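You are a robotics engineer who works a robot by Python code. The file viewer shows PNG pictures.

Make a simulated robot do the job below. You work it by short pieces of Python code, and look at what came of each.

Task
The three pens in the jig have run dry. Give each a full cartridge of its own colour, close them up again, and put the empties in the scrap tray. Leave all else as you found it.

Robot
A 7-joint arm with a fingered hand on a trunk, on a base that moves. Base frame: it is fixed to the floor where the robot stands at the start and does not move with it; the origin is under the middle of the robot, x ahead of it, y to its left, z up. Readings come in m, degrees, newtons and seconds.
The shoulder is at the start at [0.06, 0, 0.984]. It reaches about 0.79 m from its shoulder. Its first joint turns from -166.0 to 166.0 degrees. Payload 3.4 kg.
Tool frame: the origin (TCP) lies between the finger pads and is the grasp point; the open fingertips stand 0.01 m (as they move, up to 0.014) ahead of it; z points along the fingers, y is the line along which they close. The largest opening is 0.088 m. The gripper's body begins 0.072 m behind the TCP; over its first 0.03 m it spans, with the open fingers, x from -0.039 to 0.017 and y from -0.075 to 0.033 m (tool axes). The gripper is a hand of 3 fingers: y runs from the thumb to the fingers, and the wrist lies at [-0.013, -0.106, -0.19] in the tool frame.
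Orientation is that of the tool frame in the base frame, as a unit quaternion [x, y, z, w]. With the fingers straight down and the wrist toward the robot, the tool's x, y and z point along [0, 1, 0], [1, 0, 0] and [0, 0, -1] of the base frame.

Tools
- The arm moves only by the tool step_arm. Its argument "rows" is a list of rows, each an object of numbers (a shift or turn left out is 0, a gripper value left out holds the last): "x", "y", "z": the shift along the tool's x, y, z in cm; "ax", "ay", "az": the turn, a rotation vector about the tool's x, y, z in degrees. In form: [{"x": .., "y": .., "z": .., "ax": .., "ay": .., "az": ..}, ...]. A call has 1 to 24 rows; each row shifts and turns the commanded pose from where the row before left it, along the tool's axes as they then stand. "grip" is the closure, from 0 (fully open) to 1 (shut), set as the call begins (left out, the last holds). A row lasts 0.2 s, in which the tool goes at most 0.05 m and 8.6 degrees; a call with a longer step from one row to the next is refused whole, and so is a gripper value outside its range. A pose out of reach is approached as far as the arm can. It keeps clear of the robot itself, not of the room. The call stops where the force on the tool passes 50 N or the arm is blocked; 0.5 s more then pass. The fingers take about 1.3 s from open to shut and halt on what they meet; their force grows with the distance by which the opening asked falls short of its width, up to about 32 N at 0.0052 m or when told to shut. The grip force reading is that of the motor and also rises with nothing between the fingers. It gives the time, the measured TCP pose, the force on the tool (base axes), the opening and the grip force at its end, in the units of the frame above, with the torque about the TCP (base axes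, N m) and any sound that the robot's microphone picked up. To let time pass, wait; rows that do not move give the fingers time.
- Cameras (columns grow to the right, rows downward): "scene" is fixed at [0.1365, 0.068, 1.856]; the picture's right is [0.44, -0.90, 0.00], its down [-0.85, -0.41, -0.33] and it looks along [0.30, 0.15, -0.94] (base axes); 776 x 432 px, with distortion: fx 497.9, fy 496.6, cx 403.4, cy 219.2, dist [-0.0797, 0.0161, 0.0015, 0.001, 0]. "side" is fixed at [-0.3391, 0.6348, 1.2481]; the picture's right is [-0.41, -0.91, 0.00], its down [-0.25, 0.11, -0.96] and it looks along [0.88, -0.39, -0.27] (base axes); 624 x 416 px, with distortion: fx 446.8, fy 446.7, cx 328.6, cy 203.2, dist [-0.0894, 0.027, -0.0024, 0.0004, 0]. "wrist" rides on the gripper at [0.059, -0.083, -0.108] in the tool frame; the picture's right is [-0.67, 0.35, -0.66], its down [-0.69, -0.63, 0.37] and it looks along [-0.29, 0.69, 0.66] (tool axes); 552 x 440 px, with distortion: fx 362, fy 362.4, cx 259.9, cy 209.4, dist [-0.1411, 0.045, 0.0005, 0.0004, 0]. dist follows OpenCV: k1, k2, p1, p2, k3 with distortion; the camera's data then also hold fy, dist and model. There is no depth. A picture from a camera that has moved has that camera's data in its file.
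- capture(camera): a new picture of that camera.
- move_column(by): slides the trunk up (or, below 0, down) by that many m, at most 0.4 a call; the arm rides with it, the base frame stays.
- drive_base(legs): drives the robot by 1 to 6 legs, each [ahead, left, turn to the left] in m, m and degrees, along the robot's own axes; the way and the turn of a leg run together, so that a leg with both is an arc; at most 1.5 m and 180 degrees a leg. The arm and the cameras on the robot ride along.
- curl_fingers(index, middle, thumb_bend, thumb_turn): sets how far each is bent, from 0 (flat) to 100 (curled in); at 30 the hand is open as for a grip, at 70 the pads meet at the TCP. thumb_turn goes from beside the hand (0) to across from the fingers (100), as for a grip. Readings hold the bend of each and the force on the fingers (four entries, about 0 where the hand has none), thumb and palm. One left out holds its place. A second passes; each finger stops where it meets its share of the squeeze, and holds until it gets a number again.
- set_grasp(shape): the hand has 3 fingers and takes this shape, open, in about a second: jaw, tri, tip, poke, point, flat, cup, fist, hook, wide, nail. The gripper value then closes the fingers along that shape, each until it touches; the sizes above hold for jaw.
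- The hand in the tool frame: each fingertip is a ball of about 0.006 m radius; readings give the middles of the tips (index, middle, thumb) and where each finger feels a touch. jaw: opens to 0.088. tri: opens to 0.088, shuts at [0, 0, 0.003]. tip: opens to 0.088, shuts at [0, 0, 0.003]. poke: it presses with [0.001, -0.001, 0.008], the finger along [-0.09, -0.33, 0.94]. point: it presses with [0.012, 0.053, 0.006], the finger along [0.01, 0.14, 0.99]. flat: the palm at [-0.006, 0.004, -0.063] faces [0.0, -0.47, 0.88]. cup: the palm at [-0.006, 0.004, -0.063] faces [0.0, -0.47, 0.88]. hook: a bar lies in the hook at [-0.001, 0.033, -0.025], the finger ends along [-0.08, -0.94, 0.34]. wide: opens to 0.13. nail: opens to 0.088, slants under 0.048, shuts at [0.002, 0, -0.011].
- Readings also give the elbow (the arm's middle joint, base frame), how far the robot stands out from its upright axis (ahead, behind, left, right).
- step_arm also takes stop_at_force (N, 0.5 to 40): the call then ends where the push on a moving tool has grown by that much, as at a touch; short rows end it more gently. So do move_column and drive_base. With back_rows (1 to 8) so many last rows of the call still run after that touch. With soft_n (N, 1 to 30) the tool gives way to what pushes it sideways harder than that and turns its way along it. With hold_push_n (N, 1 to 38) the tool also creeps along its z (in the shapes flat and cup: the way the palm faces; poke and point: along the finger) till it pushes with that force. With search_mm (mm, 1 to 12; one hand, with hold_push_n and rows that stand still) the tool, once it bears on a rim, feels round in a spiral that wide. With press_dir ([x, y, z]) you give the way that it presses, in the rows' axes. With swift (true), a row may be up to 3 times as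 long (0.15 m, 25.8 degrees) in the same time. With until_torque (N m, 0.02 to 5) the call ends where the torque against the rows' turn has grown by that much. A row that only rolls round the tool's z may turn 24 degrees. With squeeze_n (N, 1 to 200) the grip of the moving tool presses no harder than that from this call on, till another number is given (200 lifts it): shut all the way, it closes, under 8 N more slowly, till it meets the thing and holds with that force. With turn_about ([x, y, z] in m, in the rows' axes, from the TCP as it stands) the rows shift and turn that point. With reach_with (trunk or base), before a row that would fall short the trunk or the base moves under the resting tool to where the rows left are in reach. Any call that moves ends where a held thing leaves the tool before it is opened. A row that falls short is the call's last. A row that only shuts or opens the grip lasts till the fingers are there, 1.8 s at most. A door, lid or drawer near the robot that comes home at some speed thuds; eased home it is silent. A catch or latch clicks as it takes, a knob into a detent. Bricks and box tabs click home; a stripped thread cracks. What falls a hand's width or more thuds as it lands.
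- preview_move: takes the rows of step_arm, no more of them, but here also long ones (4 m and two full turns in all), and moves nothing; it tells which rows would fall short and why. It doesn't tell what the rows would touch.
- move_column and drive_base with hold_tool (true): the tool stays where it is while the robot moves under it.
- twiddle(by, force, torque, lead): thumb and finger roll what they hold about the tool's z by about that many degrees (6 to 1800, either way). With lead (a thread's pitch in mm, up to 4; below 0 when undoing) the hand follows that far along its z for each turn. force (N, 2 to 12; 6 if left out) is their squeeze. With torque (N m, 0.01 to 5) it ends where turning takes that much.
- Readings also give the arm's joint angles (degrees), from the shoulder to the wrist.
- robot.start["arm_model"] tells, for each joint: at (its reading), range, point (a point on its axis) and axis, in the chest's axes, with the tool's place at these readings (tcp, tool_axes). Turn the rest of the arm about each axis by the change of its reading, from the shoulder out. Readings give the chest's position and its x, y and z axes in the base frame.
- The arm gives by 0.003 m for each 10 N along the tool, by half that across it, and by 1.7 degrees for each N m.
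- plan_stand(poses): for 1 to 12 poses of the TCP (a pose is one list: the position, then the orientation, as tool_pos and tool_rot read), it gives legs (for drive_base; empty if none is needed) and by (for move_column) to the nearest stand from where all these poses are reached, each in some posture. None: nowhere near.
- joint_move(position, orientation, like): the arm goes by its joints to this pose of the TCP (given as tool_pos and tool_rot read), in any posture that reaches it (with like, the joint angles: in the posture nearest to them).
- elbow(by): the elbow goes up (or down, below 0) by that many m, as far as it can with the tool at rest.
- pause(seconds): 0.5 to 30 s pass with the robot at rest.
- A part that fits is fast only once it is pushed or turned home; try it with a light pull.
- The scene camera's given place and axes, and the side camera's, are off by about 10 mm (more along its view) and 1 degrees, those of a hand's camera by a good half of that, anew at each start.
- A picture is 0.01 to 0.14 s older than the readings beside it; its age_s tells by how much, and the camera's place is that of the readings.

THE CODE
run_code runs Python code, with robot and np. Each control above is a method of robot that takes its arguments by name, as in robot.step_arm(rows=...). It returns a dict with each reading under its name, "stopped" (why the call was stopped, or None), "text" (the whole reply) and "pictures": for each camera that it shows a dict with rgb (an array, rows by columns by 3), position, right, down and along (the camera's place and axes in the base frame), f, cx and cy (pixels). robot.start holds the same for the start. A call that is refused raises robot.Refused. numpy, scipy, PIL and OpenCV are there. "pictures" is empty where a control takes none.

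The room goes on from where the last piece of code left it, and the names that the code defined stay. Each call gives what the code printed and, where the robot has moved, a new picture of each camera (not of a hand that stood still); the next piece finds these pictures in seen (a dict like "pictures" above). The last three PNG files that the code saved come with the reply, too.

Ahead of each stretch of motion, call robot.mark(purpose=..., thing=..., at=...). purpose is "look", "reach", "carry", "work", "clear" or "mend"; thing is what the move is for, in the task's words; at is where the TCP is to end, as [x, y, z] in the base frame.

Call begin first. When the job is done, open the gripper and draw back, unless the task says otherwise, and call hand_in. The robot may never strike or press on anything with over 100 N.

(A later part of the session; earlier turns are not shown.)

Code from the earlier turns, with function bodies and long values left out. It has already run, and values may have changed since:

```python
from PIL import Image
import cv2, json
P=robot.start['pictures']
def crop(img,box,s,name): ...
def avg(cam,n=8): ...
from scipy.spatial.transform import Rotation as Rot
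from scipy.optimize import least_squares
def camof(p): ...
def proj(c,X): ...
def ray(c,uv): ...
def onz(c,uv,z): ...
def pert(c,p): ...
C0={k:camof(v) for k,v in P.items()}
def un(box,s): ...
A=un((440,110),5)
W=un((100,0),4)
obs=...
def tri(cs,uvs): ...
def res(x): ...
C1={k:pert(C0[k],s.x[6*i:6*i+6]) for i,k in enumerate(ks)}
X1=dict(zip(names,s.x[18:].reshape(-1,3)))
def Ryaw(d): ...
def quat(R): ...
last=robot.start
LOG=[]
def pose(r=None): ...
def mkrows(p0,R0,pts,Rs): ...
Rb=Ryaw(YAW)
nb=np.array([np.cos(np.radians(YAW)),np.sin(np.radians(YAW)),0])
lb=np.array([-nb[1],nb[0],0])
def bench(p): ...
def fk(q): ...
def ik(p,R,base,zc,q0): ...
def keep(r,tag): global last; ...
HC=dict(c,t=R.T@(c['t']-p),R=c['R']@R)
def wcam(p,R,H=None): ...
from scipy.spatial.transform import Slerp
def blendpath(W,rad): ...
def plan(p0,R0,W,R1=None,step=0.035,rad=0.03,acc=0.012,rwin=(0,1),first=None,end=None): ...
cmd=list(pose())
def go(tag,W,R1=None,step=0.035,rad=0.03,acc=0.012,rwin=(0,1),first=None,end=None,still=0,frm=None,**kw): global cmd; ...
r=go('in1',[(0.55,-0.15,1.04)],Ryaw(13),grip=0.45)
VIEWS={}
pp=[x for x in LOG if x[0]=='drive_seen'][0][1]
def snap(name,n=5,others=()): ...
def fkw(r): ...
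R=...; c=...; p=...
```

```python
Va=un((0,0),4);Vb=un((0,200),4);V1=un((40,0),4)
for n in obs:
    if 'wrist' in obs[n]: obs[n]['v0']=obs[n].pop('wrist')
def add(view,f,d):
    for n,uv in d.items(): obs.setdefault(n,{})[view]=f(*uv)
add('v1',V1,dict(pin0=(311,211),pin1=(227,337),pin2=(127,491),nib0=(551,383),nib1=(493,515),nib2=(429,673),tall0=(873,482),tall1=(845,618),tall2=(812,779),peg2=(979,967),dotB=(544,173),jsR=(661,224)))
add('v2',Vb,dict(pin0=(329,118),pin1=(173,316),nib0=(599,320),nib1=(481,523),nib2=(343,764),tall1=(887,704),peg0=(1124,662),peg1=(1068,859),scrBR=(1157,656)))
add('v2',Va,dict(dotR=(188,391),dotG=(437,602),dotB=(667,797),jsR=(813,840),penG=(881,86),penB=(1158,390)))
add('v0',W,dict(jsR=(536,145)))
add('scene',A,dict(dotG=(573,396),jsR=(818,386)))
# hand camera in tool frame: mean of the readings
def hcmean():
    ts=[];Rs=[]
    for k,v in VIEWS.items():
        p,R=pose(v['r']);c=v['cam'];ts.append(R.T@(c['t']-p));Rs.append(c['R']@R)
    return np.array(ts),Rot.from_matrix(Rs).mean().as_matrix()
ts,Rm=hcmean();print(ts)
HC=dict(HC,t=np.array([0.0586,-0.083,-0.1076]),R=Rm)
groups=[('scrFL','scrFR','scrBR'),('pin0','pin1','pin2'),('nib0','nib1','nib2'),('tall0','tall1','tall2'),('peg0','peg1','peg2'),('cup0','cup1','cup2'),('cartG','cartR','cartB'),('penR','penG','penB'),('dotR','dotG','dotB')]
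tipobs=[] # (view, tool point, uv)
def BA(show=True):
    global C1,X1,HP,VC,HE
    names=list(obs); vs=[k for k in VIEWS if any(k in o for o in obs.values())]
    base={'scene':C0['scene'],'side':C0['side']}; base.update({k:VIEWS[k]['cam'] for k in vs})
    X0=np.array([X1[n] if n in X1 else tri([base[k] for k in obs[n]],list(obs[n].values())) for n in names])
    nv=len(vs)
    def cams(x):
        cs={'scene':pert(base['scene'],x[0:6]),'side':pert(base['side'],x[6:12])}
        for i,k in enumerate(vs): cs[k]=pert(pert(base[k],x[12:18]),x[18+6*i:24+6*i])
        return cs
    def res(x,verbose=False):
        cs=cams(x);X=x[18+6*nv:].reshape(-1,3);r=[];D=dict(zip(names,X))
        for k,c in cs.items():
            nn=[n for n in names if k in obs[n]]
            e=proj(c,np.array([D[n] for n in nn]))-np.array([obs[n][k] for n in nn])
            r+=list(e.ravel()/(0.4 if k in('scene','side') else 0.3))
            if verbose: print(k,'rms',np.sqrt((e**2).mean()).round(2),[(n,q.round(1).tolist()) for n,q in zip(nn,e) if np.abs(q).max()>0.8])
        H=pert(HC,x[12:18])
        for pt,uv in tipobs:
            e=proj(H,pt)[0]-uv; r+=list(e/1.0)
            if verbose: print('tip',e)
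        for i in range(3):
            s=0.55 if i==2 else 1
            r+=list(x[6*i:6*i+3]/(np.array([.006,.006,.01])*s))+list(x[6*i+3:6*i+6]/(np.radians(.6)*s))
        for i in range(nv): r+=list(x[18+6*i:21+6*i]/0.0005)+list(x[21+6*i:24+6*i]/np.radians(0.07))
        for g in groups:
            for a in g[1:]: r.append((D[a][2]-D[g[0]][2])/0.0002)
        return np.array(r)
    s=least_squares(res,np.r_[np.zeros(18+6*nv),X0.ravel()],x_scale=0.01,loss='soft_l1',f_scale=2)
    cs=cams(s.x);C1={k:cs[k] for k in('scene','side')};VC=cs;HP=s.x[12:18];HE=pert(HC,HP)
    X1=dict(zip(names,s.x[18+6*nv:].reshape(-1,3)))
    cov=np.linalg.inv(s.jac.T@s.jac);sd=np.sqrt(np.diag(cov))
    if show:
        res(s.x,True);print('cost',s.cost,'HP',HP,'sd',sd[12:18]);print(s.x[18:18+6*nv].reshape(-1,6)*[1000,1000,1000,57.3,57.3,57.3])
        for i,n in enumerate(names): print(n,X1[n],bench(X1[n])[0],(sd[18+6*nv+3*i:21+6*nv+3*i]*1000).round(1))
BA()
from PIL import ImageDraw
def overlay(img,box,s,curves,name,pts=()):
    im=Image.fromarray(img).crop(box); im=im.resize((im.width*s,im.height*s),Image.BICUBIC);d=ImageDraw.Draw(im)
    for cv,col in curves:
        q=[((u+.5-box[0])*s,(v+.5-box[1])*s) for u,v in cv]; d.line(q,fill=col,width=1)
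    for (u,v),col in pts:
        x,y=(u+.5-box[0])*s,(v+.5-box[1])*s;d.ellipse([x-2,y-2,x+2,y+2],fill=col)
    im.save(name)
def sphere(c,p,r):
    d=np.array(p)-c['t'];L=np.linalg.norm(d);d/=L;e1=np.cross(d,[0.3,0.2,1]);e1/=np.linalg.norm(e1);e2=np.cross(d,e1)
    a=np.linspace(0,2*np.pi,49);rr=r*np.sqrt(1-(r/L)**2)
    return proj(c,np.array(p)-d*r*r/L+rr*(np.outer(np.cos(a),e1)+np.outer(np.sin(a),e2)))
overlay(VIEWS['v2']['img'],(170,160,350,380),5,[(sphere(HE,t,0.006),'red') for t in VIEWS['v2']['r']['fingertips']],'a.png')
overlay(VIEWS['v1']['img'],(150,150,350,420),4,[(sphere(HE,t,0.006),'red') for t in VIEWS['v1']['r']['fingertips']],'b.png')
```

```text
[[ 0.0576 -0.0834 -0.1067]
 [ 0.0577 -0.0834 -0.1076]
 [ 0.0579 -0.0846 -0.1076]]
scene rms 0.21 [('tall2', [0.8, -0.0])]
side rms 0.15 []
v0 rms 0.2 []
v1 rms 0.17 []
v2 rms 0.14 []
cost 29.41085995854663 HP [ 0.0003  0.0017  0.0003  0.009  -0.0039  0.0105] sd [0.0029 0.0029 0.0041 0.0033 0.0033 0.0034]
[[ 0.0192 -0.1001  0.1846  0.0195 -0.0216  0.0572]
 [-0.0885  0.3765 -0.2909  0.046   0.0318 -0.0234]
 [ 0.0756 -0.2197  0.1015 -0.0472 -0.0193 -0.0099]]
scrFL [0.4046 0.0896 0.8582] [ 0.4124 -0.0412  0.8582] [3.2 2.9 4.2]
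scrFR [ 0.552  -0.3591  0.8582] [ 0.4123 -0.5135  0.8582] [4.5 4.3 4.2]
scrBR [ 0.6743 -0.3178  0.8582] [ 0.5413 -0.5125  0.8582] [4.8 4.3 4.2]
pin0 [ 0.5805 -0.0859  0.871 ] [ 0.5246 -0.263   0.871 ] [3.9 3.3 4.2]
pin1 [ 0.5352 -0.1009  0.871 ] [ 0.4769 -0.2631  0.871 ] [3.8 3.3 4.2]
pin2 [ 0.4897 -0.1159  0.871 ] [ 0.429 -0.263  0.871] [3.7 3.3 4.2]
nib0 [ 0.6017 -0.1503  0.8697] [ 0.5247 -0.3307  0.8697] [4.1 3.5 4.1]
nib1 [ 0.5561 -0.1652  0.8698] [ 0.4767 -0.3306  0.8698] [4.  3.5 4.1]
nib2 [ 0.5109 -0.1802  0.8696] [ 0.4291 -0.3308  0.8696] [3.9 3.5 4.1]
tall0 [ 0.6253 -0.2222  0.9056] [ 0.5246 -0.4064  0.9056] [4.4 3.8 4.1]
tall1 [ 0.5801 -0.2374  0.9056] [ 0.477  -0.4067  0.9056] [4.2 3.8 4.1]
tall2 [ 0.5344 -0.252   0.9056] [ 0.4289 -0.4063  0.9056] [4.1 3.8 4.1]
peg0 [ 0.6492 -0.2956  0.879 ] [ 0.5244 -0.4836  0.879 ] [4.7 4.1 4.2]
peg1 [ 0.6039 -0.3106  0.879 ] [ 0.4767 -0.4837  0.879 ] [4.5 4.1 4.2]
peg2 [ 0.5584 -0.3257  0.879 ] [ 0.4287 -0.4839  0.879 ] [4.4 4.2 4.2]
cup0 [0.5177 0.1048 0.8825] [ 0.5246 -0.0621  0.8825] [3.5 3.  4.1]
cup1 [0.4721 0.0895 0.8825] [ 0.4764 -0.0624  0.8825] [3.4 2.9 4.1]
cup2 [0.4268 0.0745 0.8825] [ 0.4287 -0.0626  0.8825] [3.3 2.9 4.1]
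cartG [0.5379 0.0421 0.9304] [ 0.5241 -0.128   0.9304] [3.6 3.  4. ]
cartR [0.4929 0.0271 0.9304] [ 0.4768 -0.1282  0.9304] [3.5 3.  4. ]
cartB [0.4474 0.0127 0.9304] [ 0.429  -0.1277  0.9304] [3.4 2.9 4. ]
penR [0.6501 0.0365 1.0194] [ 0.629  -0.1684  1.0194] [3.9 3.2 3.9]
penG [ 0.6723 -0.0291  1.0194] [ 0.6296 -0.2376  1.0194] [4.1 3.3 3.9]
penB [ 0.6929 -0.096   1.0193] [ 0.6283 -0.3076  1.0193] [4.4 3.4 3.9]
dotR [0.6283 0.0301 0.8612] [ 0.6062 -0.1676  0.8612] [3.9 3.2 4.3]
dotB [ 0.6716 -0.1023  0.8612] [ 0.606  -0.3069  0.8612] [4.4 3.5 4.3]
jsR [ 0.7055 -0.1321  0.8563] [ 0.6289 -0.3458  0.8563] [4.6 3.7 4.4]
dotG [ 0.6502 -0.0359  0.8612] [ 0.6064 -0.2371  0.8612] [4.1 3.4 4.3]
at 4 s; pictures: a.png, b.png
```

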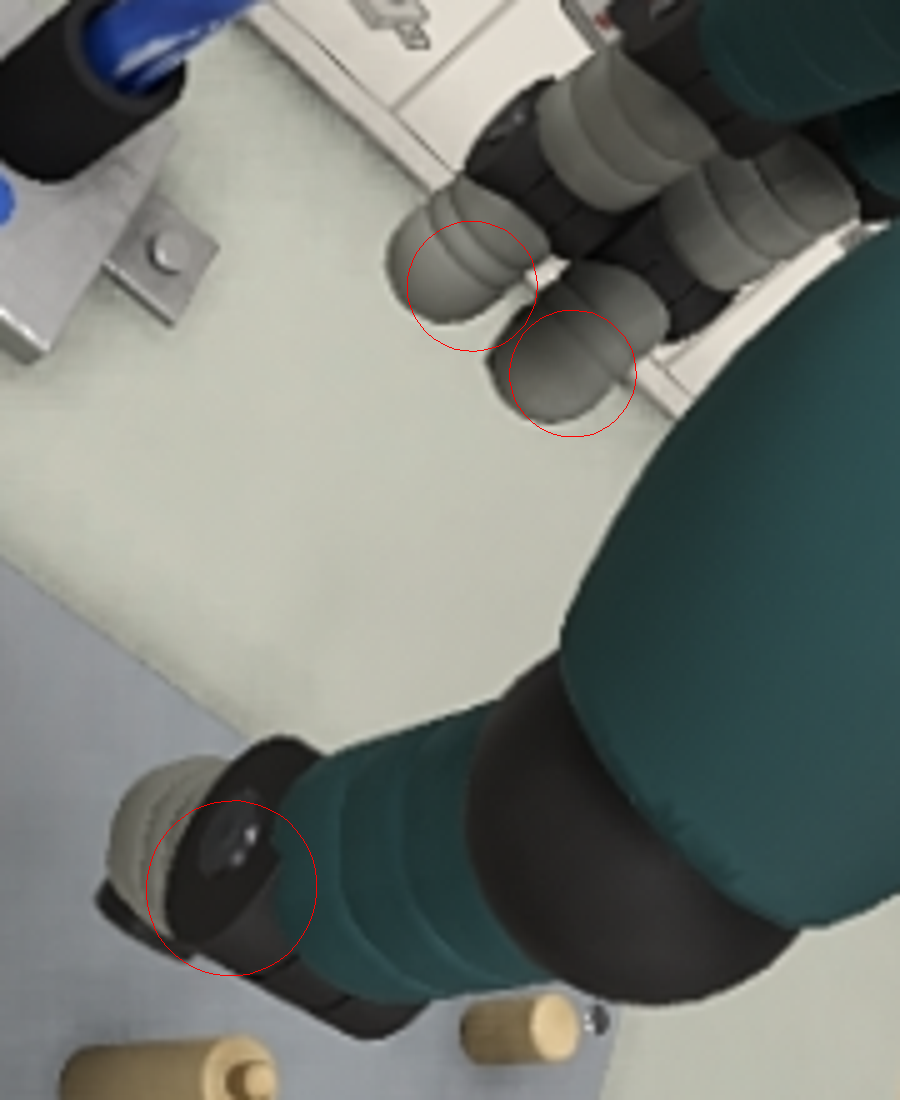

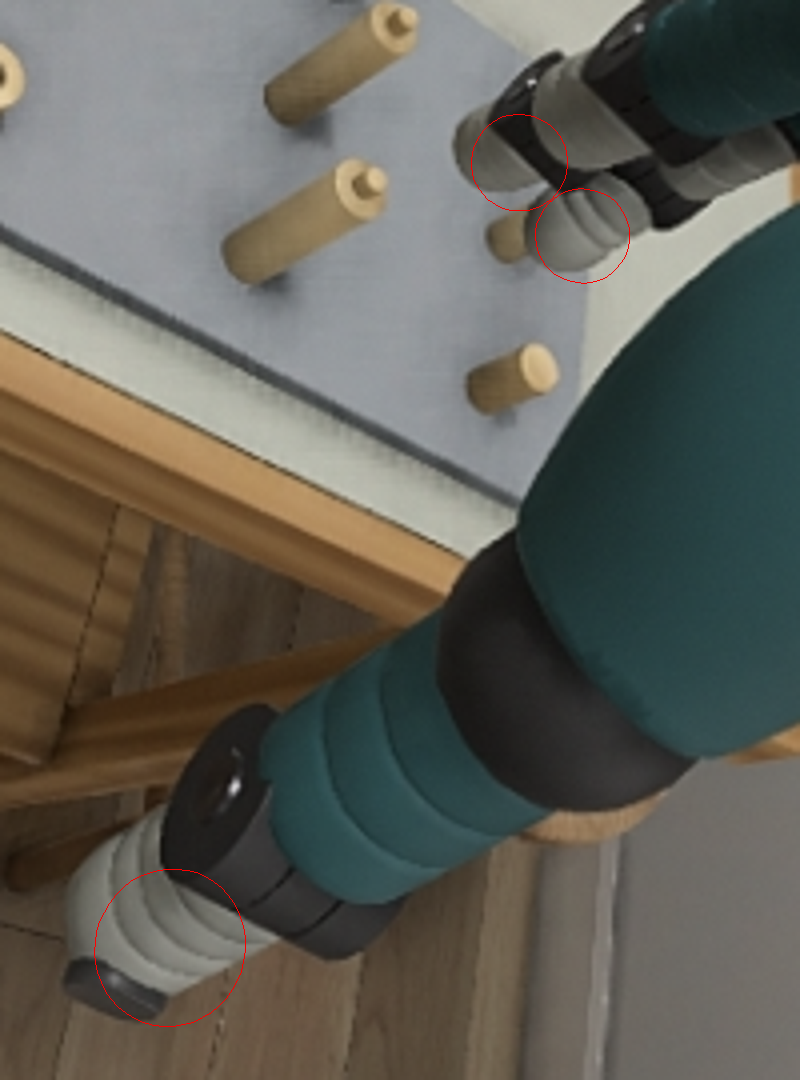

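```python
fa=un((170,160),5);fb=un((150,150),4)
t2=VIEWS['v2']['r']['fingertips'];t1=VIEWS['v1']['r']['fingertips']
tipobs[:]=[(t2[0],fa(449,261)),(t2[1],fa(554,361)),(t2[2],fa(193,843)),(t1[0],fb(503,144)),(t1[1],fb(574,226)),(t1[2],fb(141,920))]
BA()
def circ(c,p,r,ax=(0,0,1),n=49):
    ax=np.array(ax,float);ax/=np.linalg.norm(ax);e1=np.cross(ax,[0.1,1,0.01]);e1/=np.linalg.norm(e1);e2=np.cross(ax,e1);a=np.linspace(0,2*np.pi,n)
    return proj(c,np.array(p)+r*(np.outer(np.cos(a),e1)+np.outer(np.sin(a),e2)))
def sil(c,p0,p1,r,n=12):
    p0=np.array(p0,float);p1=np.array(p1,float);ax=(p1-p0)/np.linalg.norm(p1-p0);d=c['t']-p0;d=d-ax*(d@ax);L=np.linalg.norm(d);d/=L;e=np.cross(ax,d)
    out=[]
    for sg in(1,-1):
        o=r*(d*r/L+sg*e*np.sqrt(1-(r/L)**2));out.append(proj(c,np.linspace(p0+o,p1+o,n)))
    return out
def cyl(c,xy,z0,z1,r,col='red'):
    p0=[xy[0],xy[1],z0];p1=[xy[0],xy[1],z1]
    return [(circ(c,p0,r),col),(circ(c,p1,r),col)]+[(s,col) for s in sil(c,p0,p1,r)]
c=VC['v2'];cv=[]
for n,dn in(('penB','dotB'),('penG','dotG'),('penR','dotR')):
    xy=(X1[dn]+nb*0.0225)[:2];zj=X1[dn][2];print(n,xy)
    cv+=cyl(c,xy,zj,zj+0.03,0.013,'yellow')+cyl(c,xy,zj+0.07,zj+0.145,0.0085)+cyl(c,xy,zj+0.145,zj+0.158,0.007,'cyan')
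overlay(VIEWS['v2']['img'],(30,0,320,220),5,cv,'a.png')
zt=X1['scrBR'][2]-0.001
cv=cyl(c,X1['peg0'],zt,X1['peg0'][2],0.0055)+cyl(c,X1['peg1'],zt,X1['peg0'][2],0.0055)
overlay(VIEWS['v2']['img'],(220,340,320,440),8,cv,'b.png')
c=VC['v1'];cv=sum([cyl(c,X1[n],zt,X1[n][2],0.0035) for n in('pin0','pin1','pin2')],[])
overlay(VIEWS['v1']['img'],(50,40,150,140),8,cv,'c.png')
```

```text
scene rms 0.21 [('tall2', [0.9, -0.0])]
side rms 0.15 []
v0 rms 0.2 []
v1 rms 0.16 []
v2 rms 0.13 []
tip [0.1148 0.4358]
tip [-0.6875 -1.969 ]
tip [1.4366 2.7152]
tip [-0.0589  0.4491]
tip [-1.9046 -1.6095]
tip [ 0.2659 -0.1509]
cost 39.06091394243374 HP [ 0.0027  0.0039  0.0002  0.0084 -0.0024  0.0121] sd [0.0005 0.0005 0.0008 0.0027 0.003  0.0027]
[[ 0.1488  0.0194  0.2032  0.03   -0.0412  0.0517]
 [ 0.0276  0.343  -0.1702  0.0493  0.0165 -0.0288]
 [-0.1765 -0.4061  0.0166 -0.0521 -0.0017 -0.0259]]
scrFL [0.4039 0.0874 0.858 ] [ 0.411  -0.0431  0.858 ] [1.4 1.4 1.5]
scrFR [ 0.5524 -0.3624  0.8579] [ 0.4116 -0.5168  0.8579] [1.6 1.3 1.5]
scrBR [ 0.6749 -0.3207  0.858 ] [ 0.5409 -0.5155  0.858 ] [1.9 1.3 1.5]
pin0 [ 0.5804 -0.0884  0.8709] [ 0.5238 -0.2652  0.8709] [1.3 0.8 1.3]
pin1 [ 0.5351 -0.1035  0.8709] [ 0.476  -0.2654  0.8709] [1.1 0.8 1.3]
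pin2 [ 0.4894 -0.1185  0.8709] [ 0.4279 -0.2654  0.8709] [1.  0.7 1.3]
nib0 [ 0.6018 -0.1529  0.8696] [ 0.5239 -0.3332  0.8696] [1.4 0.8 1.3]
nib1 [ 0.5561 -0.1679  0.8696] [ 0.4759 -0.3332  0.8696] [1.2 0.8 1.3]
nib2 [ 0.5108 -0.1831  0.8695] [ 0.4281 -0.3335  0.8695] [1.1 0.7 1.3]
tall0 [ 0.6255 -0.225   0.9055] [ 0.524  -0.4091  0.9055] [1.6 0.9 1.2]
tall1 [ 0.5804 -0.2402  0.9055] [ 0.4763 -0.4095  0.9055] [1.3 0.8 1.2]
tall2 [ 0.5345 -0.255   0.9055] [ 0.4281 -0.4092  0.9055] [1.2 0.8 1.2]
peg0 [ 0.6497 -0.2985  0.8789] [ 0.524  -0.4864  0.8789] [1.7 1.1 1.4]
peg1 [ 0.6043 -0.3136  0.8789] [ 0.4761 -0.4867  0.8789] [1.5 1.2 1.4]
peg2 [ 0.5587 -0.329   0.8789] [ 0.428  -0.487   0.8789] [1.5 1.2 1.4]
cup0 [0.5173 0.1028 0.8823] [ 0.5235 -0.0639  0.8823] [1.5 1.4 1.5]
cup1 [0.4716 0.0874 0.8823] [ 0.4753 -0.0642  0.8823] [1.4 1.4 1.5]
cup2 [0.4262 0.0723 0.8823] [ 0.4274 -0.0644  0.8823] [1.3 1.3 1.5]
cartG [0.5376 0.04   0.9303] [ 0.5232 -0.1299  0.9303] [1.5 1.3 1.4]
cartR [0.4926 0.0249 0.9303] [ 0.4757 -0.1302  0.9303] [1.4 1.2 1.4]
cartB [0.447  0.0104 0.9303] [ 0.4279 -0.1297  0.9303] [1.3 1.1 1.4]
penR [0.6502 0.0346 1.0195] [ 0.6284 -0.1702  1.0195] [1.8 1.3 1.1]
penG [ 0.6726 -0.0312  1.0196] [ 0.6292 -0.2397  1.0196] [1.7 1.  1.1]
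penB [ 0.6933 -0.0982  1.0194] [ 0.6279 -0.3099  1.0194] [1.9 0.9 1.1]
dotR [0.6281 0.0281 0.8609] [ 0.6054 -0.1695  0.8609] [1.5 1.2 1.5]
dotB [ 0.6717 -0.1046  0.8609] [ 0.6055 -0.3092  0.8609] [1.8 1.  1.5]
jsR [ 0.7058 -0.1344  0.856 ] [ 0.6285 -0.3481  0.856 ] [2.  1.  1.7]
dotG [ 0.6501 -0.038   0.8609] [ 0.6057 -0.2392  0.8609] [1.6 1.1 1.6]
penB [ 0.6931 -0.0976]
penG [ 0.6715 -0.031 ]
penR [0.6495 0.0351]
at 4 s; pictures: a.png, b.png, c.png
```

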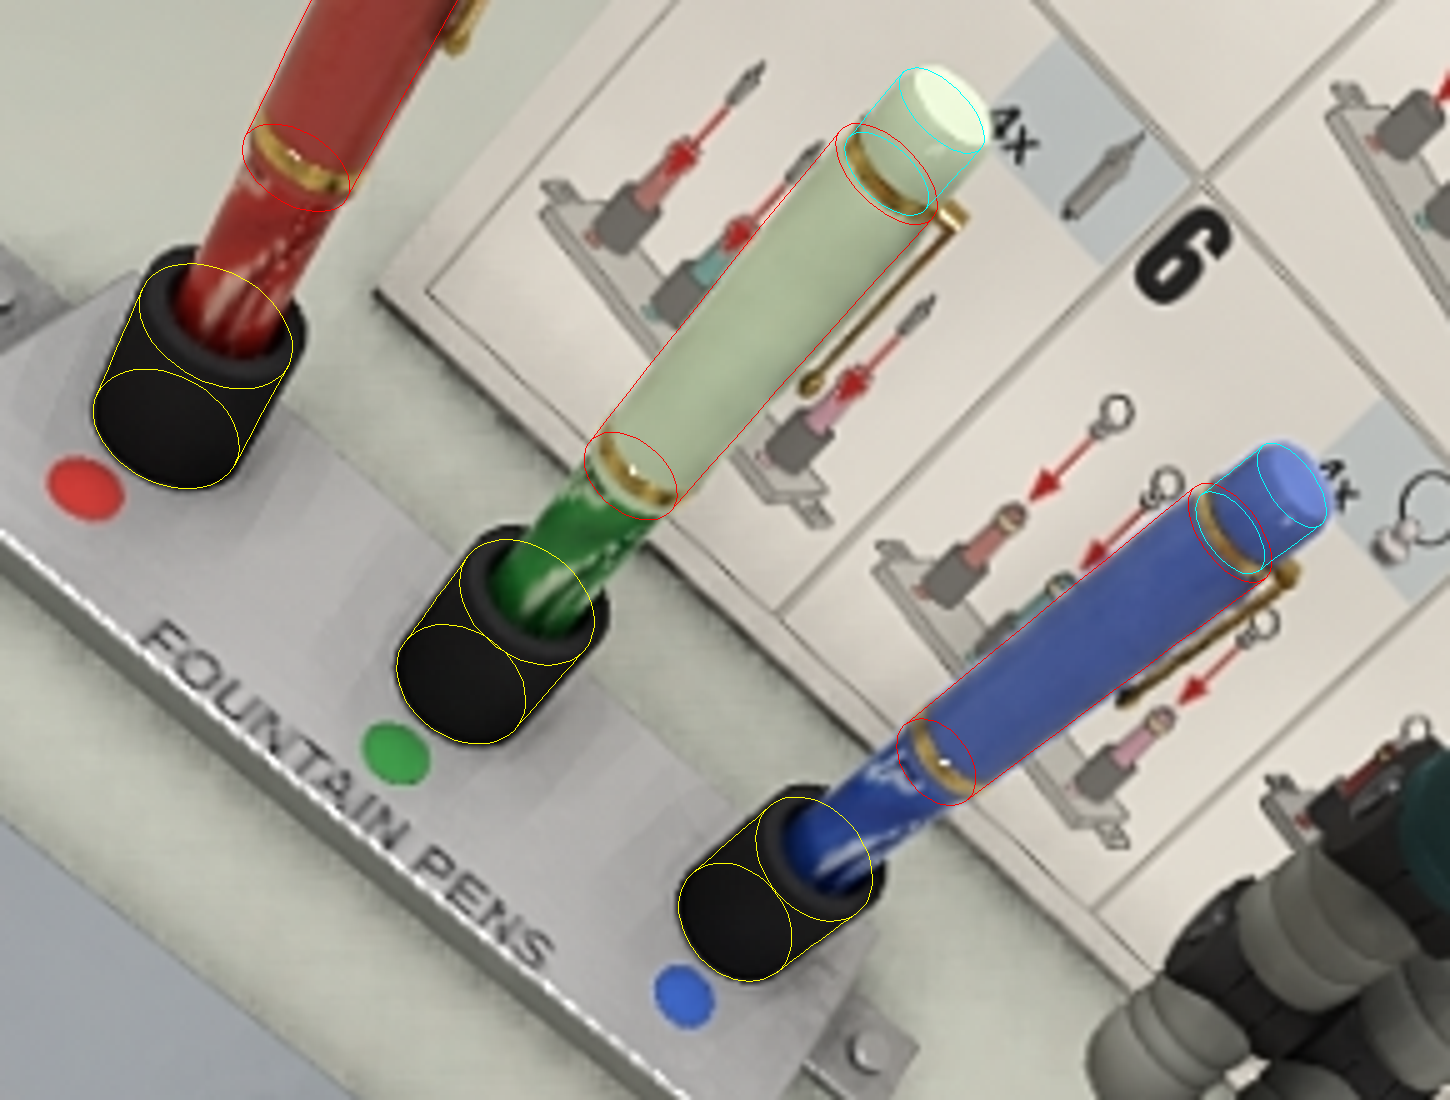

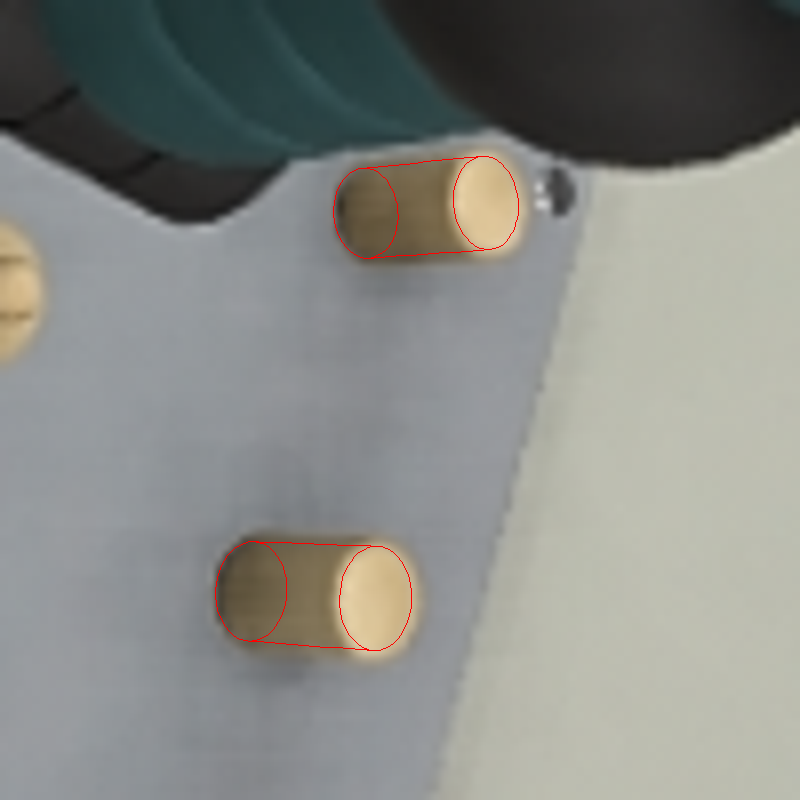

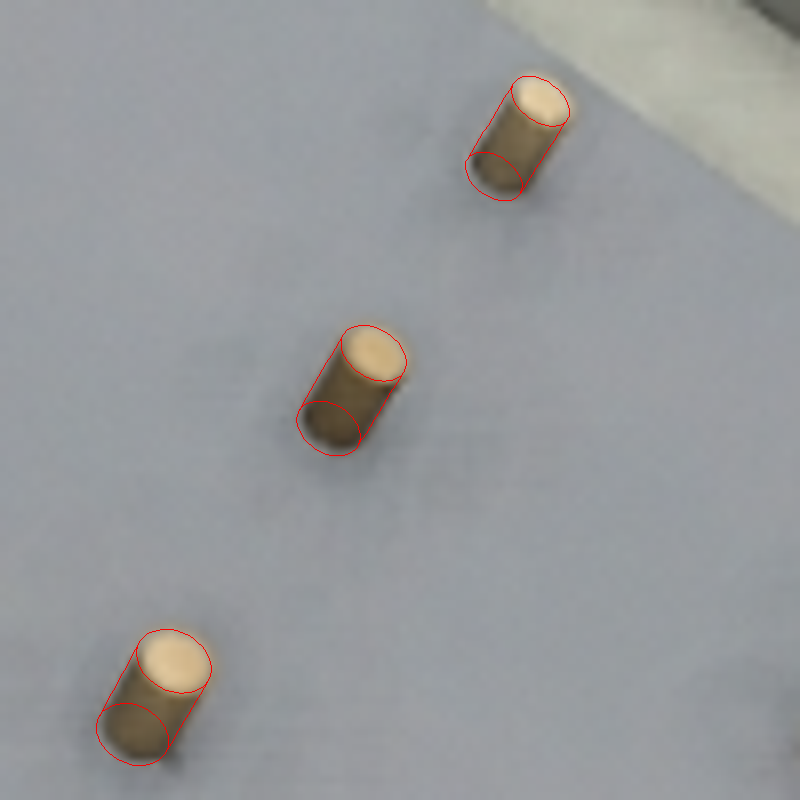

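```python
def bw(n,l,z): return nb*n+lb*l+np.array([0,0,z])
PEN={'B':bw(0.628,-0.3097,0),'G':bw(0.628,-0.2397,0),'R':bw(0.628,-0.1697,0)}
def tcp(axis,z,off=(-0.0018,0.0005),R=None):
    R=Rb if R is None else R
    return np.array([axis[0],axis[1],z])-R@np.array([off[0],off[1],0])
robot.mark(purpose='reach',thing="blue pen's cap",at=tcp(PEN['B'],0.985).tolist())
r=go('in2',[tcp(PEN['B'],1.046),tcp(PEN['B'],1.018)],Rb,rad=[(0.02,0.012)],rwin=(0,0.7),end=0.008)
v=snap('v3',others=('side','scene'))
def vcam(v): return pert(v['cam'],HP)
def toolof(v):
    c=v['cam'];Rt=c['R'].T@HC['R'];return c['t']-Rt@HC['t'],Rt
print(toolof(v)[0],cmd[0],fkw(last)[0])
c=vcam(v);cv=[]
for n in 'BG':
    xy=PEN[n];zj=0.861
    cv+=cyl(c,xy,zj,zj+0.035,0.013,'yellow')+cyl(c,xy,zj+0.07,zj+0.145,0.0083)+cyl(c,xy,zj+0.145,zj+0.158,0.007,'cyan')
overlay(v['img'],(0,100,330,440),4,cv,'a.png')
```

```text
in2 | t 5.9 pos [0.693, -0.0976, 1.0179] rot [0.587, 0.81, 0.0, -0.001] F [-0.5, -0.1, 0.1] M [0.02, 0.02, 0.01] gap 0.0484 gf 0.2 stop None
   rows 8 err mm [ 0.7 -1.1 -0.1] rot err [ 0.07  0.09 -0.06] q [3.9, 32.0, -22.9, 62.7, 39.3, 61.2, -49.8]
[ 0.6916 -0.0999  1.0173] [ 0.6923 -0.0965  1.018 ] [ 0.6938 -0.1001  1.0171]
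at 6 s; pictures: scene, wrist, side, a.png
```

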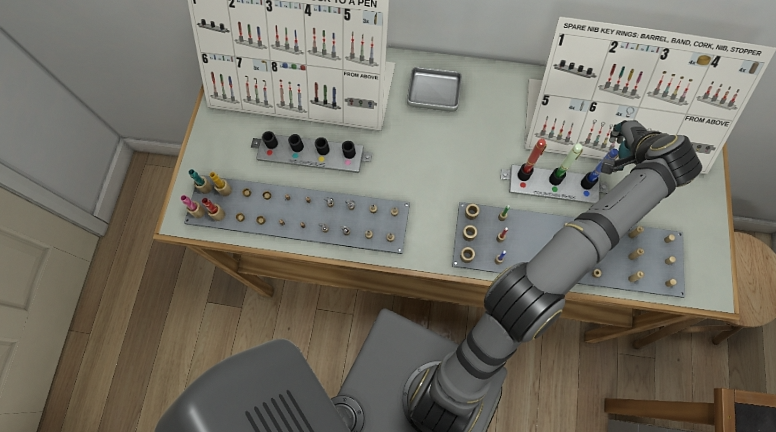

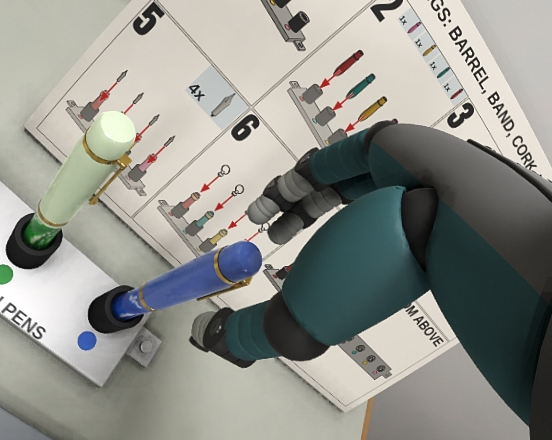

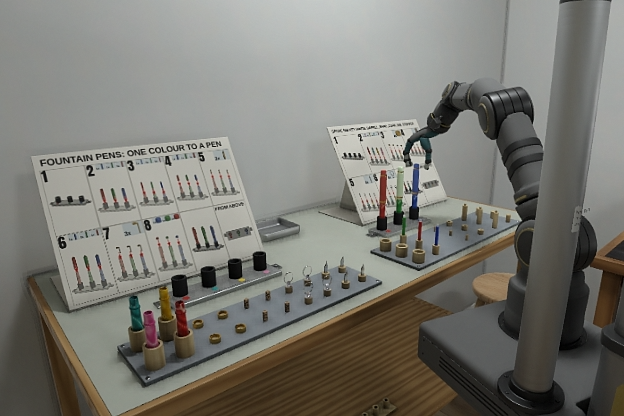

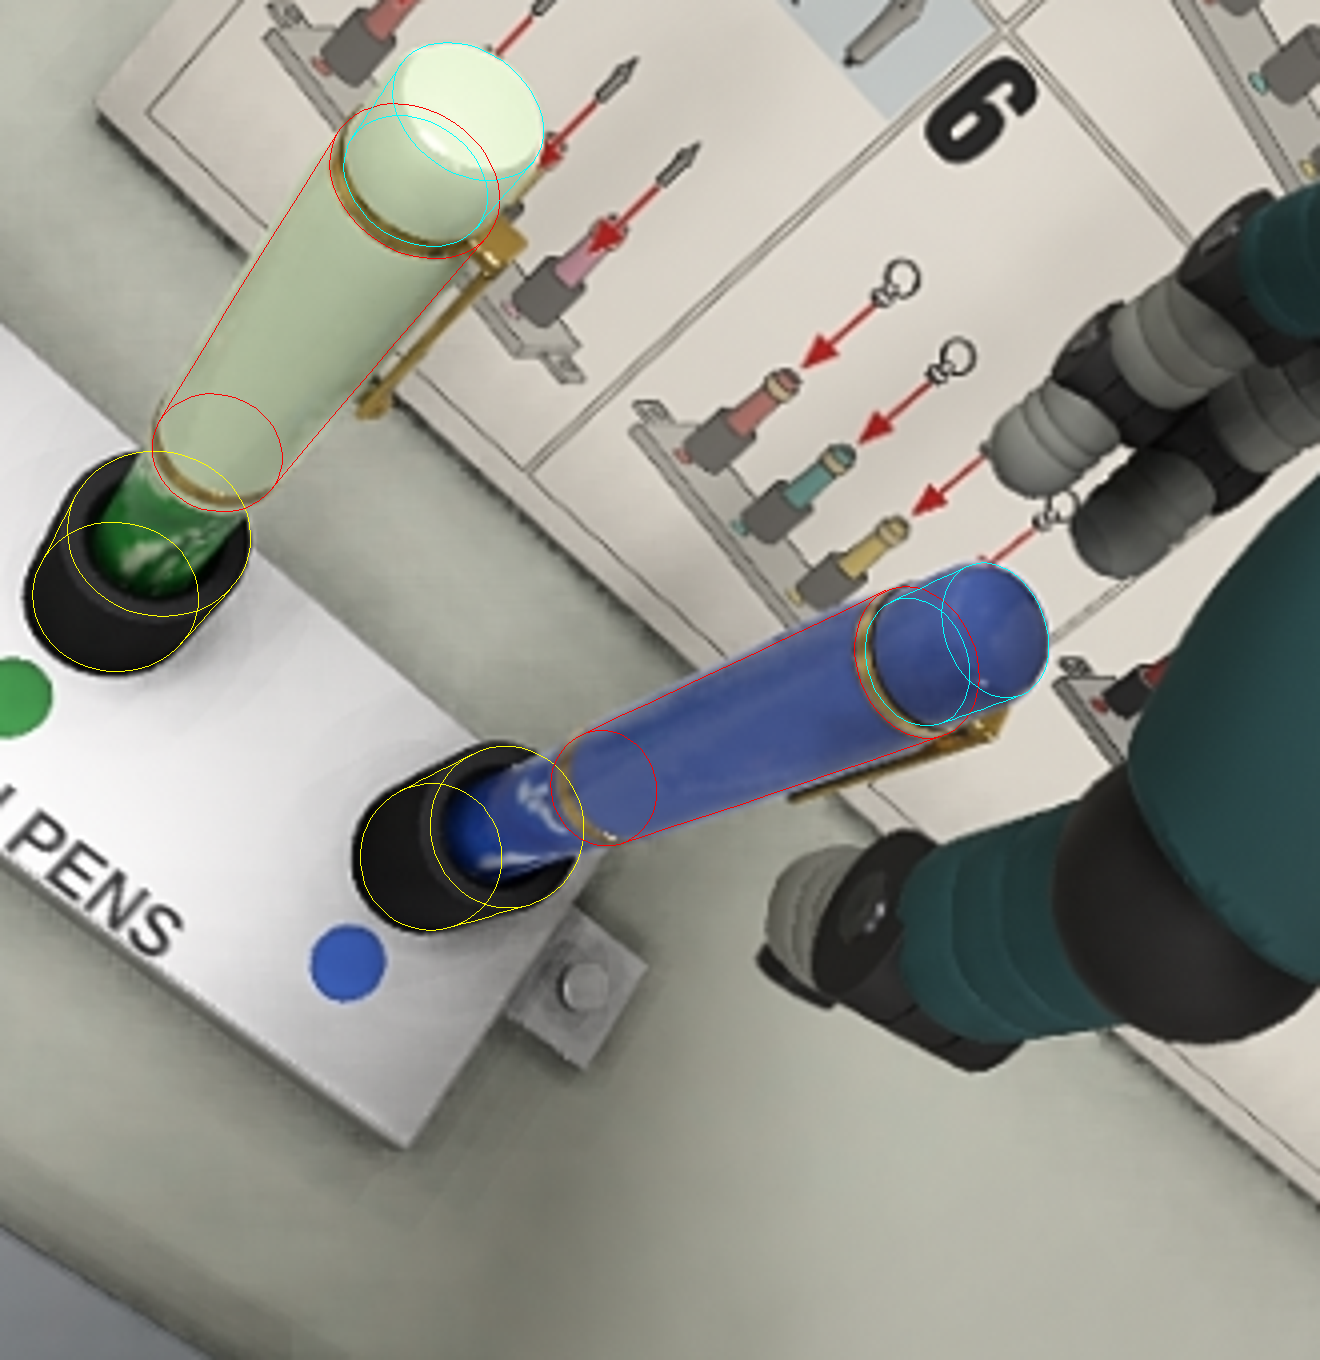

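```python
def blob(img,uv,rad=14):
    # sub-pixel centre of a flat coloured dot
    u,v=int(round(uv[0])),int(round(uv[1]));u0=max(u-rad,0);v0=max(v-rad,0);p=img[v0:v+rad+1,u0:u+rad+1].astype(float)
    sat=p.max(2)-p.min(2);c0=np.median(sat[v-v0-1:v-v0+2,u-u0-1:u-u0+2]);bg=np.percentile(sat,20)
    w=np.clip((sat-bg)/(c0-bg),0,1)
    n,lab=cv2.connectedComponents((w>0.5).astype(np.uint8));m=cv2.dilate((lab==lab[v-v0,u-u0]).astype(np.uint8),np.ones((3,3),np.uint8))
    w=np.clip((w-0.25)/0.5,0,1)*m;yy,xx=np.mgrid[:w.shape[0],:w.shape[1]]
    return (u0+(w*xx).sum()/w.sum(),v0+(w*yy).sum()/w.sum())
V3=un((0,100),4)
add('v3',V3,dict(dotB=(348,963),jsR=(584,986),penG=(469,111),penB=(996,630),cardA=(147,113),cardB=(527,471),cardC=(1005,33),jigFR=(404,1146)))
add('v2',Va,dict(cardA=(461,235),cardB=(745,495),cardC=(1083,148),jigFR=(712,917)))
for n in('dotR','dotG','dotB'):
    for k in obs[n]:
        if k in VIEWS:
            b_=blob(VIEWS[k]['img'],obs[n][k]);print(n,k,np.round(np.array(b_)-obs[n][k],2));obs[n][k]=b_
BA()
def truetool(c):
    Rt=c['R'].T@HE['R'];return c['t']-Rt@HE['t'],Rt
for k in('v2','v3'):
    p,R=truetool(VC[k]);print(k,p,(p-VIEWS[k]['cmd'][0])*1000,np.degrees(Rot.from_matrix(R@VIEWS[k]['cmd'][1].T).as_rotvec()))
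print('pen top in tool',R.T@(X1['penB']-p))
```

```text
dotR v2 [0.06 0.14]
dotG v2 [-0.09  0.41]
dotB v0 [-0.17  0.35]
dotB v1 [-0.09  0.16]
dotB v2 [0.16 0.14]
dotB v3 [-0.08  0.19]
scene rms 0.2 [('tall2', [0.8, -0.0])]
side rms 0.14 []
v0 rms 0.18 []
v1 rms 0.19 []
v2 rms 0.24 []
v3 rms 0.2 []
tip [0.0858 0.4246]
tip [-0.7341 -1.9789]
tip [1.471  2.7298]
tip [-0.0998  0.4332]
tip [-1.9634 -1.6238]
tip [ 0.3321 -0.1277]
cost 51.75800801103006 HP [ 0.0025  0.0038  0.0002  0.0089 -0.0034  0.0126] sd [0.0005 0.0004 0.0008 0.0021 0.0028 0.0024]
[[ 0.1896 -0.0493  0.2312  0.0132 -0.0421  0.0457]
 [ 0.0413  0.3064 -0.2238  0.0432  0.0148 -0.0225]
 [-0.3339 -0.1537 -0.1056 -0.076   0.019   0.0492]
 [ 0.0923 -0.1288  0.1424  0.0423 -0.0221 -0.0869]]
scrFL [0.4035 0.0865 0.8585] [ 0.4103 -0.0439  0.8585] [1.2 1.1 1.2]
scrFR [ 0.5522 -0.3624  0.8585] [ 0.4114 -0.5167  0.8585] [1.3 1.2 1.2]
scrBR [ 0.6745 -0.3207  0.8585] [ 0.5406 -0.5154  0.8585] [1.4 1.1 1.2]
pin0 [ 0.5798 -0.0888  0.8715] [ 0.523  -0.2654  0.8715] [0.9 0.7 1.1]
pin1 [ 0.5345 -0.1039  0.8715] [ 0.4754 -0.2656  0.8715] [0.8 0.7 1.1]
pin2 [ 0.489  -0.1188  0.8715] [ 0.4274 -0.2656  0.8715] [0.8 0.7 1.1]
nib0 [ 0.6012 -0.1531  0.8701] [ 0.5233 -0.3332  0.8701] [0.9 0.7 1. ]
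nib1 [ 0.5557 -0.1681  0.8702] [ 0.4753 -0.3333  0.8702] [0.8 0.7 1. ]
nib2 [ 0.5105 -0.1832  0.8701] [ 0.4277 -0.3335  0.8701] [0.8 0.7 1. ]
tall0 [ 0.625 -0.225  0.906] [ 0.5235 -0.409   0.906 ] [1.2 0.7 1. ]
tall1 [ 0.58   -0.2403  0.906 ] [ 0.4759 -0.4094  0.906 ] [0.9 0.7 1. ]
tall2 [ 0.5342 -0.255   0.906 ] [ 0.4278 -0.4091  0.906 ] [0.9 0.7 1. ]
peg0 [ 0.6493 -0.2984  0.8794] [ 0.5236 -0.4863  0.8794] [1.2 1.  1.2]
peg1 [ 0.604  -0.3136  0.8794] [ 0.4758 -0.4866  0.8794] [1.1 1.  1.2]
peg2 [ 0.5585 -0.329   0.8794] [ 0.4278 -0.4869  0.8794] [1.2 1.  1.2]
cup0 [0.5166 0.1019 0.8827] [ 0.5226 -0.0645  0.8827] [1.3 1.1 1.4]
cup1 [0.471  0.0865 0.8827] [ 0.4745 -0.0649  0.8827] [1.2 1.1 1.4]
cup2 [0.4258 0.0714 0.8827] [ 0.4268 -0.0652  0.8827] [1.2 1.1 1.4]
cartG [0.5369 0.0393 0.9306] [ 0.5223 -0.1303  0.9306] [1.2 1.  1.3]
cartR [0.492  0.0243 0.9306] [ 0.475  -0.1306  0.9306] [1.2 1.  1.3]
cartB [0.4466 0.0098 0.9306] [ 0.4273 -0.1302  0.9306] [1.1 1.  1.3]
penR [0.6491 0.0342 1.0196] [ 0.6273 -0.1703  1.0196] [1.3 1.  0.9]
penG [ 0.6711 -0.0318  1.0197] [ 0.6276 -0.2398  1.0197] [0.9 0.6 0.9]
penB [ 0.6929 -0.098   1.0194] [ 0.6276 -0.3095  1.0194] [1.  0.5 0.9]
dotR [0.6273 0.0274 0.8611] [ 0.6045 -0.1699  0.8611] [0.9 0.9 1.2]
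dotB [ 0.6711 -0.1049  0.8611] [ 0.6048 -0.3093  0.8611] [1.1 0.7 1.2]
jsR [ 0.7052 -0.1349  0.8566] [ 0.6278 -0.3484  0.8566] [1.2 0.8 1.2]
dotG [ 0.6492 -0.0387  0.8611] [ 0.6047 -0.2395  0.8611] [1.  0.8 1.2]
cardA [0.7207 0.0499 0.8612] [ 0.7002 -0.1777  0.8612] [1.5 1.1 1.9]
cardB [ 0.7508 -0.0454  0.8632] [ 0.6991 -0.2776  0.8632] [1.7 0.8 2.1]
cardC [ 0.8105 -0.0262  0.9766] [ 0.7618 -0.278   0.9766] [3.  1.  1.9]
jigFR [ 0.6618 -0.135   0.8609] [ 0.5865 -0.3349  0.8609] [1.1 0.8 1.5]
v2 [ 0.55   -0.1527  1.0398] [ 0.0465 -2.7123 -0.1969] [0.0418 0.1668 0.1269]
v3 [ 0.6918 -0.0999  1.0173] [-0.5159 -3.4044 -0.6911] [-0.0468  0.0178 -0.1364]
pen top in tool [ 0.0014  0.0017 -0.0021]
at 6 s; pictures: none, as the robot has not moved
```

```python
PEN={'B':bw(0.6275,-0.3095,0),'G':bw(0.6275,-0.2398,0),'R':bw(0.6275,-0.1701,0)}
cmd[0]=truetool(VC['v3'])[0]
r=go('down',[tcp(PEN['B'],0.984)],step=0.015,acc=0.006,grip=0.64)
def grip(g,tag='grip',n=1,**kw):
    r=keep(robot.step_arm(rows=[dict(x=0)]*n,grip=g,**kw),tag);print('   tips',r['fingertips'],'ff',r['finger forces']);return r
r=grip(1,squeeze_n=20)
print(r['text'])
v=snap('v4')
```

```text
down | t 7.1 pos [0.6926, -0.0944, 0.9838] rot [0.587, 0.81, 0.001, 0.0] F [-1.0, 0.4, 0.1] M [0.02, 0.01, -0.02] gap 0.0319 gf 0.1 stop None
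   rows 4 err mm [ 0.9  2.1 -0.2] rot err [ 0.09 -0.07 -0.06] q [3.3, 31.4, -21.6, 69.5, 40.3, 55.4, -53.0]
grip | t 8.7 pos [0.6917, -0.0945, 0.9825] rot [0.587, 0.81, 0.0, -0.001] F [1.3, 1.1, 0.0] M [-0.02, -0.01, 0.02] gap 0.0133 gf 13.9 stop None
   tips [[0.0049, 0.0103, 0.0026], [-0.0087, 0.011, 0.0032], [0.0008, -0.0119, 0.002]] ff [6.5, 4.9, 0.0, 0.0, 8.7, 0.0]
clock: 8.7
tool_pos: [0.6917, -0.0945, 0.9825]
tool_rot: [0.587, 0.81, 0.0, -0.001]
wrist_force: [1.3, 1.1, 0.0]
mean force: [0.42, 0.38, -0.09]
moment: [-0.02, -0.01, 0.02]
finger_gap: 0.0133
grasp_force: 13.9
shape: jaw
bend: [67.0, 65.0, 63.0, 100.0]
finger forces: [6.5, 4.9, 0.0, 0.0, 8.7, 0.0]
fingertips: [[0.0049, 0.0103, 0.0026], [-0.0087, 0.011, 0.0032], [0.0008, -0.0119, 0.002]]
touch: [[0.003, 0.0081, 0.0027], [-0.0072, 0.0086, 0.0032], [0.0, -0.0084, 0.0025]]
joint angles: [3.3, 31.4, -21.6, 69.4, 40.3, 55.4, -52.9]
elbow: [0.3096, -0.0194, 1.189]
joints allow a turn about the tool's z of: [110.0, -40.0]
trunk travel left (down, up): [-0.457, 0.133]
robot x, y, heading: [0.0864, 0.0006, 0.1]
stands out: [0.655, 0.246, 0.238, 0.238]
chest position: [0.0852, 0.0009, 0.9837]
chest axes: [[1.0, 0.0018, -0.0001], [-0.0018, 1.0, -0.0004], [0.0001, 0.0004, 1.0]]
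at 9 s; pictures: scene, wrist, side
```

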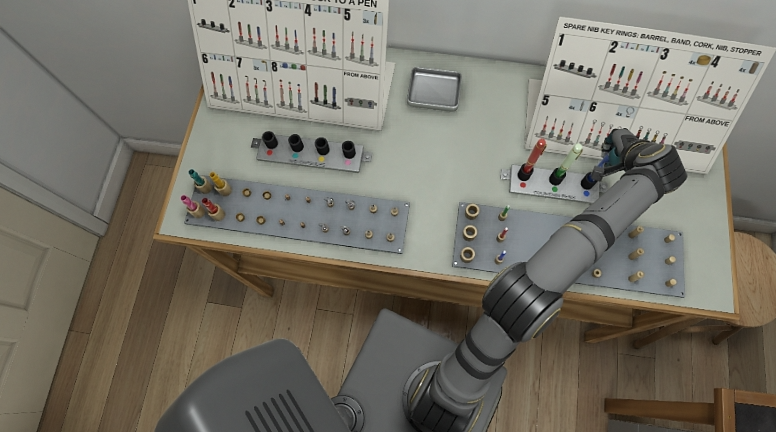

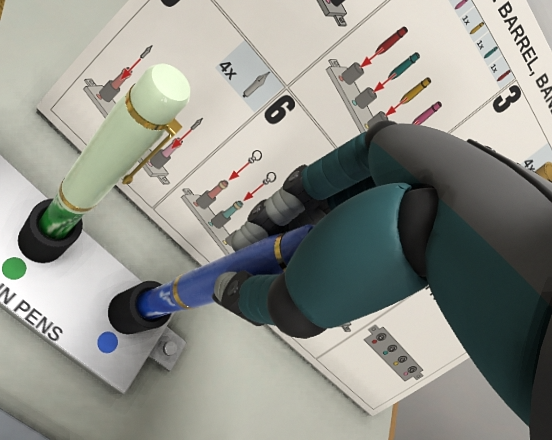

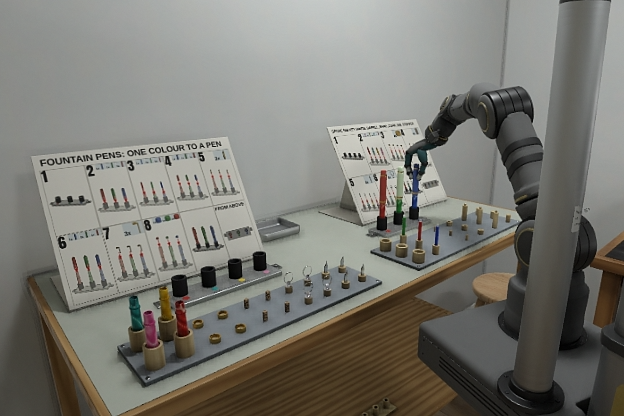

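```python
def up(d): return cmd[0]+np.array([0,0,d])
robot.mark(purpose='work',thing="blue pen's cap",at=up(0.012).tolist())
r=go('pull',[up(0.012)],step=0.003,acc=0.003,stop_at_force=16)
print(r['text'])
v=snap('v5',others=('side',))
a=np.hstack([VIEWS['v4']['img'][220:380,80:320],VIEWS['v5']['img'][220:380,80:320]]);crop(a,(0,0,480,160),3,'a.png')
```

```text
pull | t 10.1 pos [0.6937, -0.0946, 0.996] rot [0.587, 0.81, 0.0, 0.0] F [0.5, 1.3, 0.6] M [0.02, -0.03, 0.0] gap 0.0111 gf 14.4 stop None
   rows 5 err mm [2.  1.9 0. ] rot err [-0.    0.   -0.06] q [3.4, 31.4, -21.9, 67.4, 39.6, 57.1, -51.7]
clock: 10.1
tool_pos: [0.6937, -0.0946, 0.996]
tool_rot: [0.587, 0.81, 0.0, 0.0]
wrist_force: [0.5, 1.3, 0.6]
moment: [0.02, -0.03, 0.0]
finger_gap: 0.0111
grasp_force: 14.4
shape: jaw
bend: [68.0, 66.0, 63.0, 100.0]
finger forces: [6.4, 6.4, 0.0, 0.1, 10.6, 0.0]
fingertips: [[0.005, 0.0084, 0.0028], [-0.0097, 0.0112, 0.0028], [0.0008, -0.0119, 0.002]]
touch: [[0.0024, 0.0071, 0.0038], [-0.0077, 0.0086, 0.0031], [-0.001, -0.0088, 0.0016]]
joint angles: [3.4, 31.4, -21.9, 67.4, 39.6, 57.1, -51.7]
elbow: [0.3092, -0.0215, 1.1879]
joints allow a turn about the tool's z of: [100.0, -30.0]
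trunk travel left (down, up): [-0.457, 0.133]
robot x, y, heading: [0.0863, 0.0006, 0.1]
stands out: [0.654, 0.246, 0.238, 0.238]
chest position: [0.085, 0.0007, 0.9838]
chest axes: [[1.0, 0.0017, 0.0], [-0.0017, 1.0, -0.0003], [0.0, 0.0003, 1.0]]
heard: pop
at 10 s; pictures: scene, wrist, side, a.png
```

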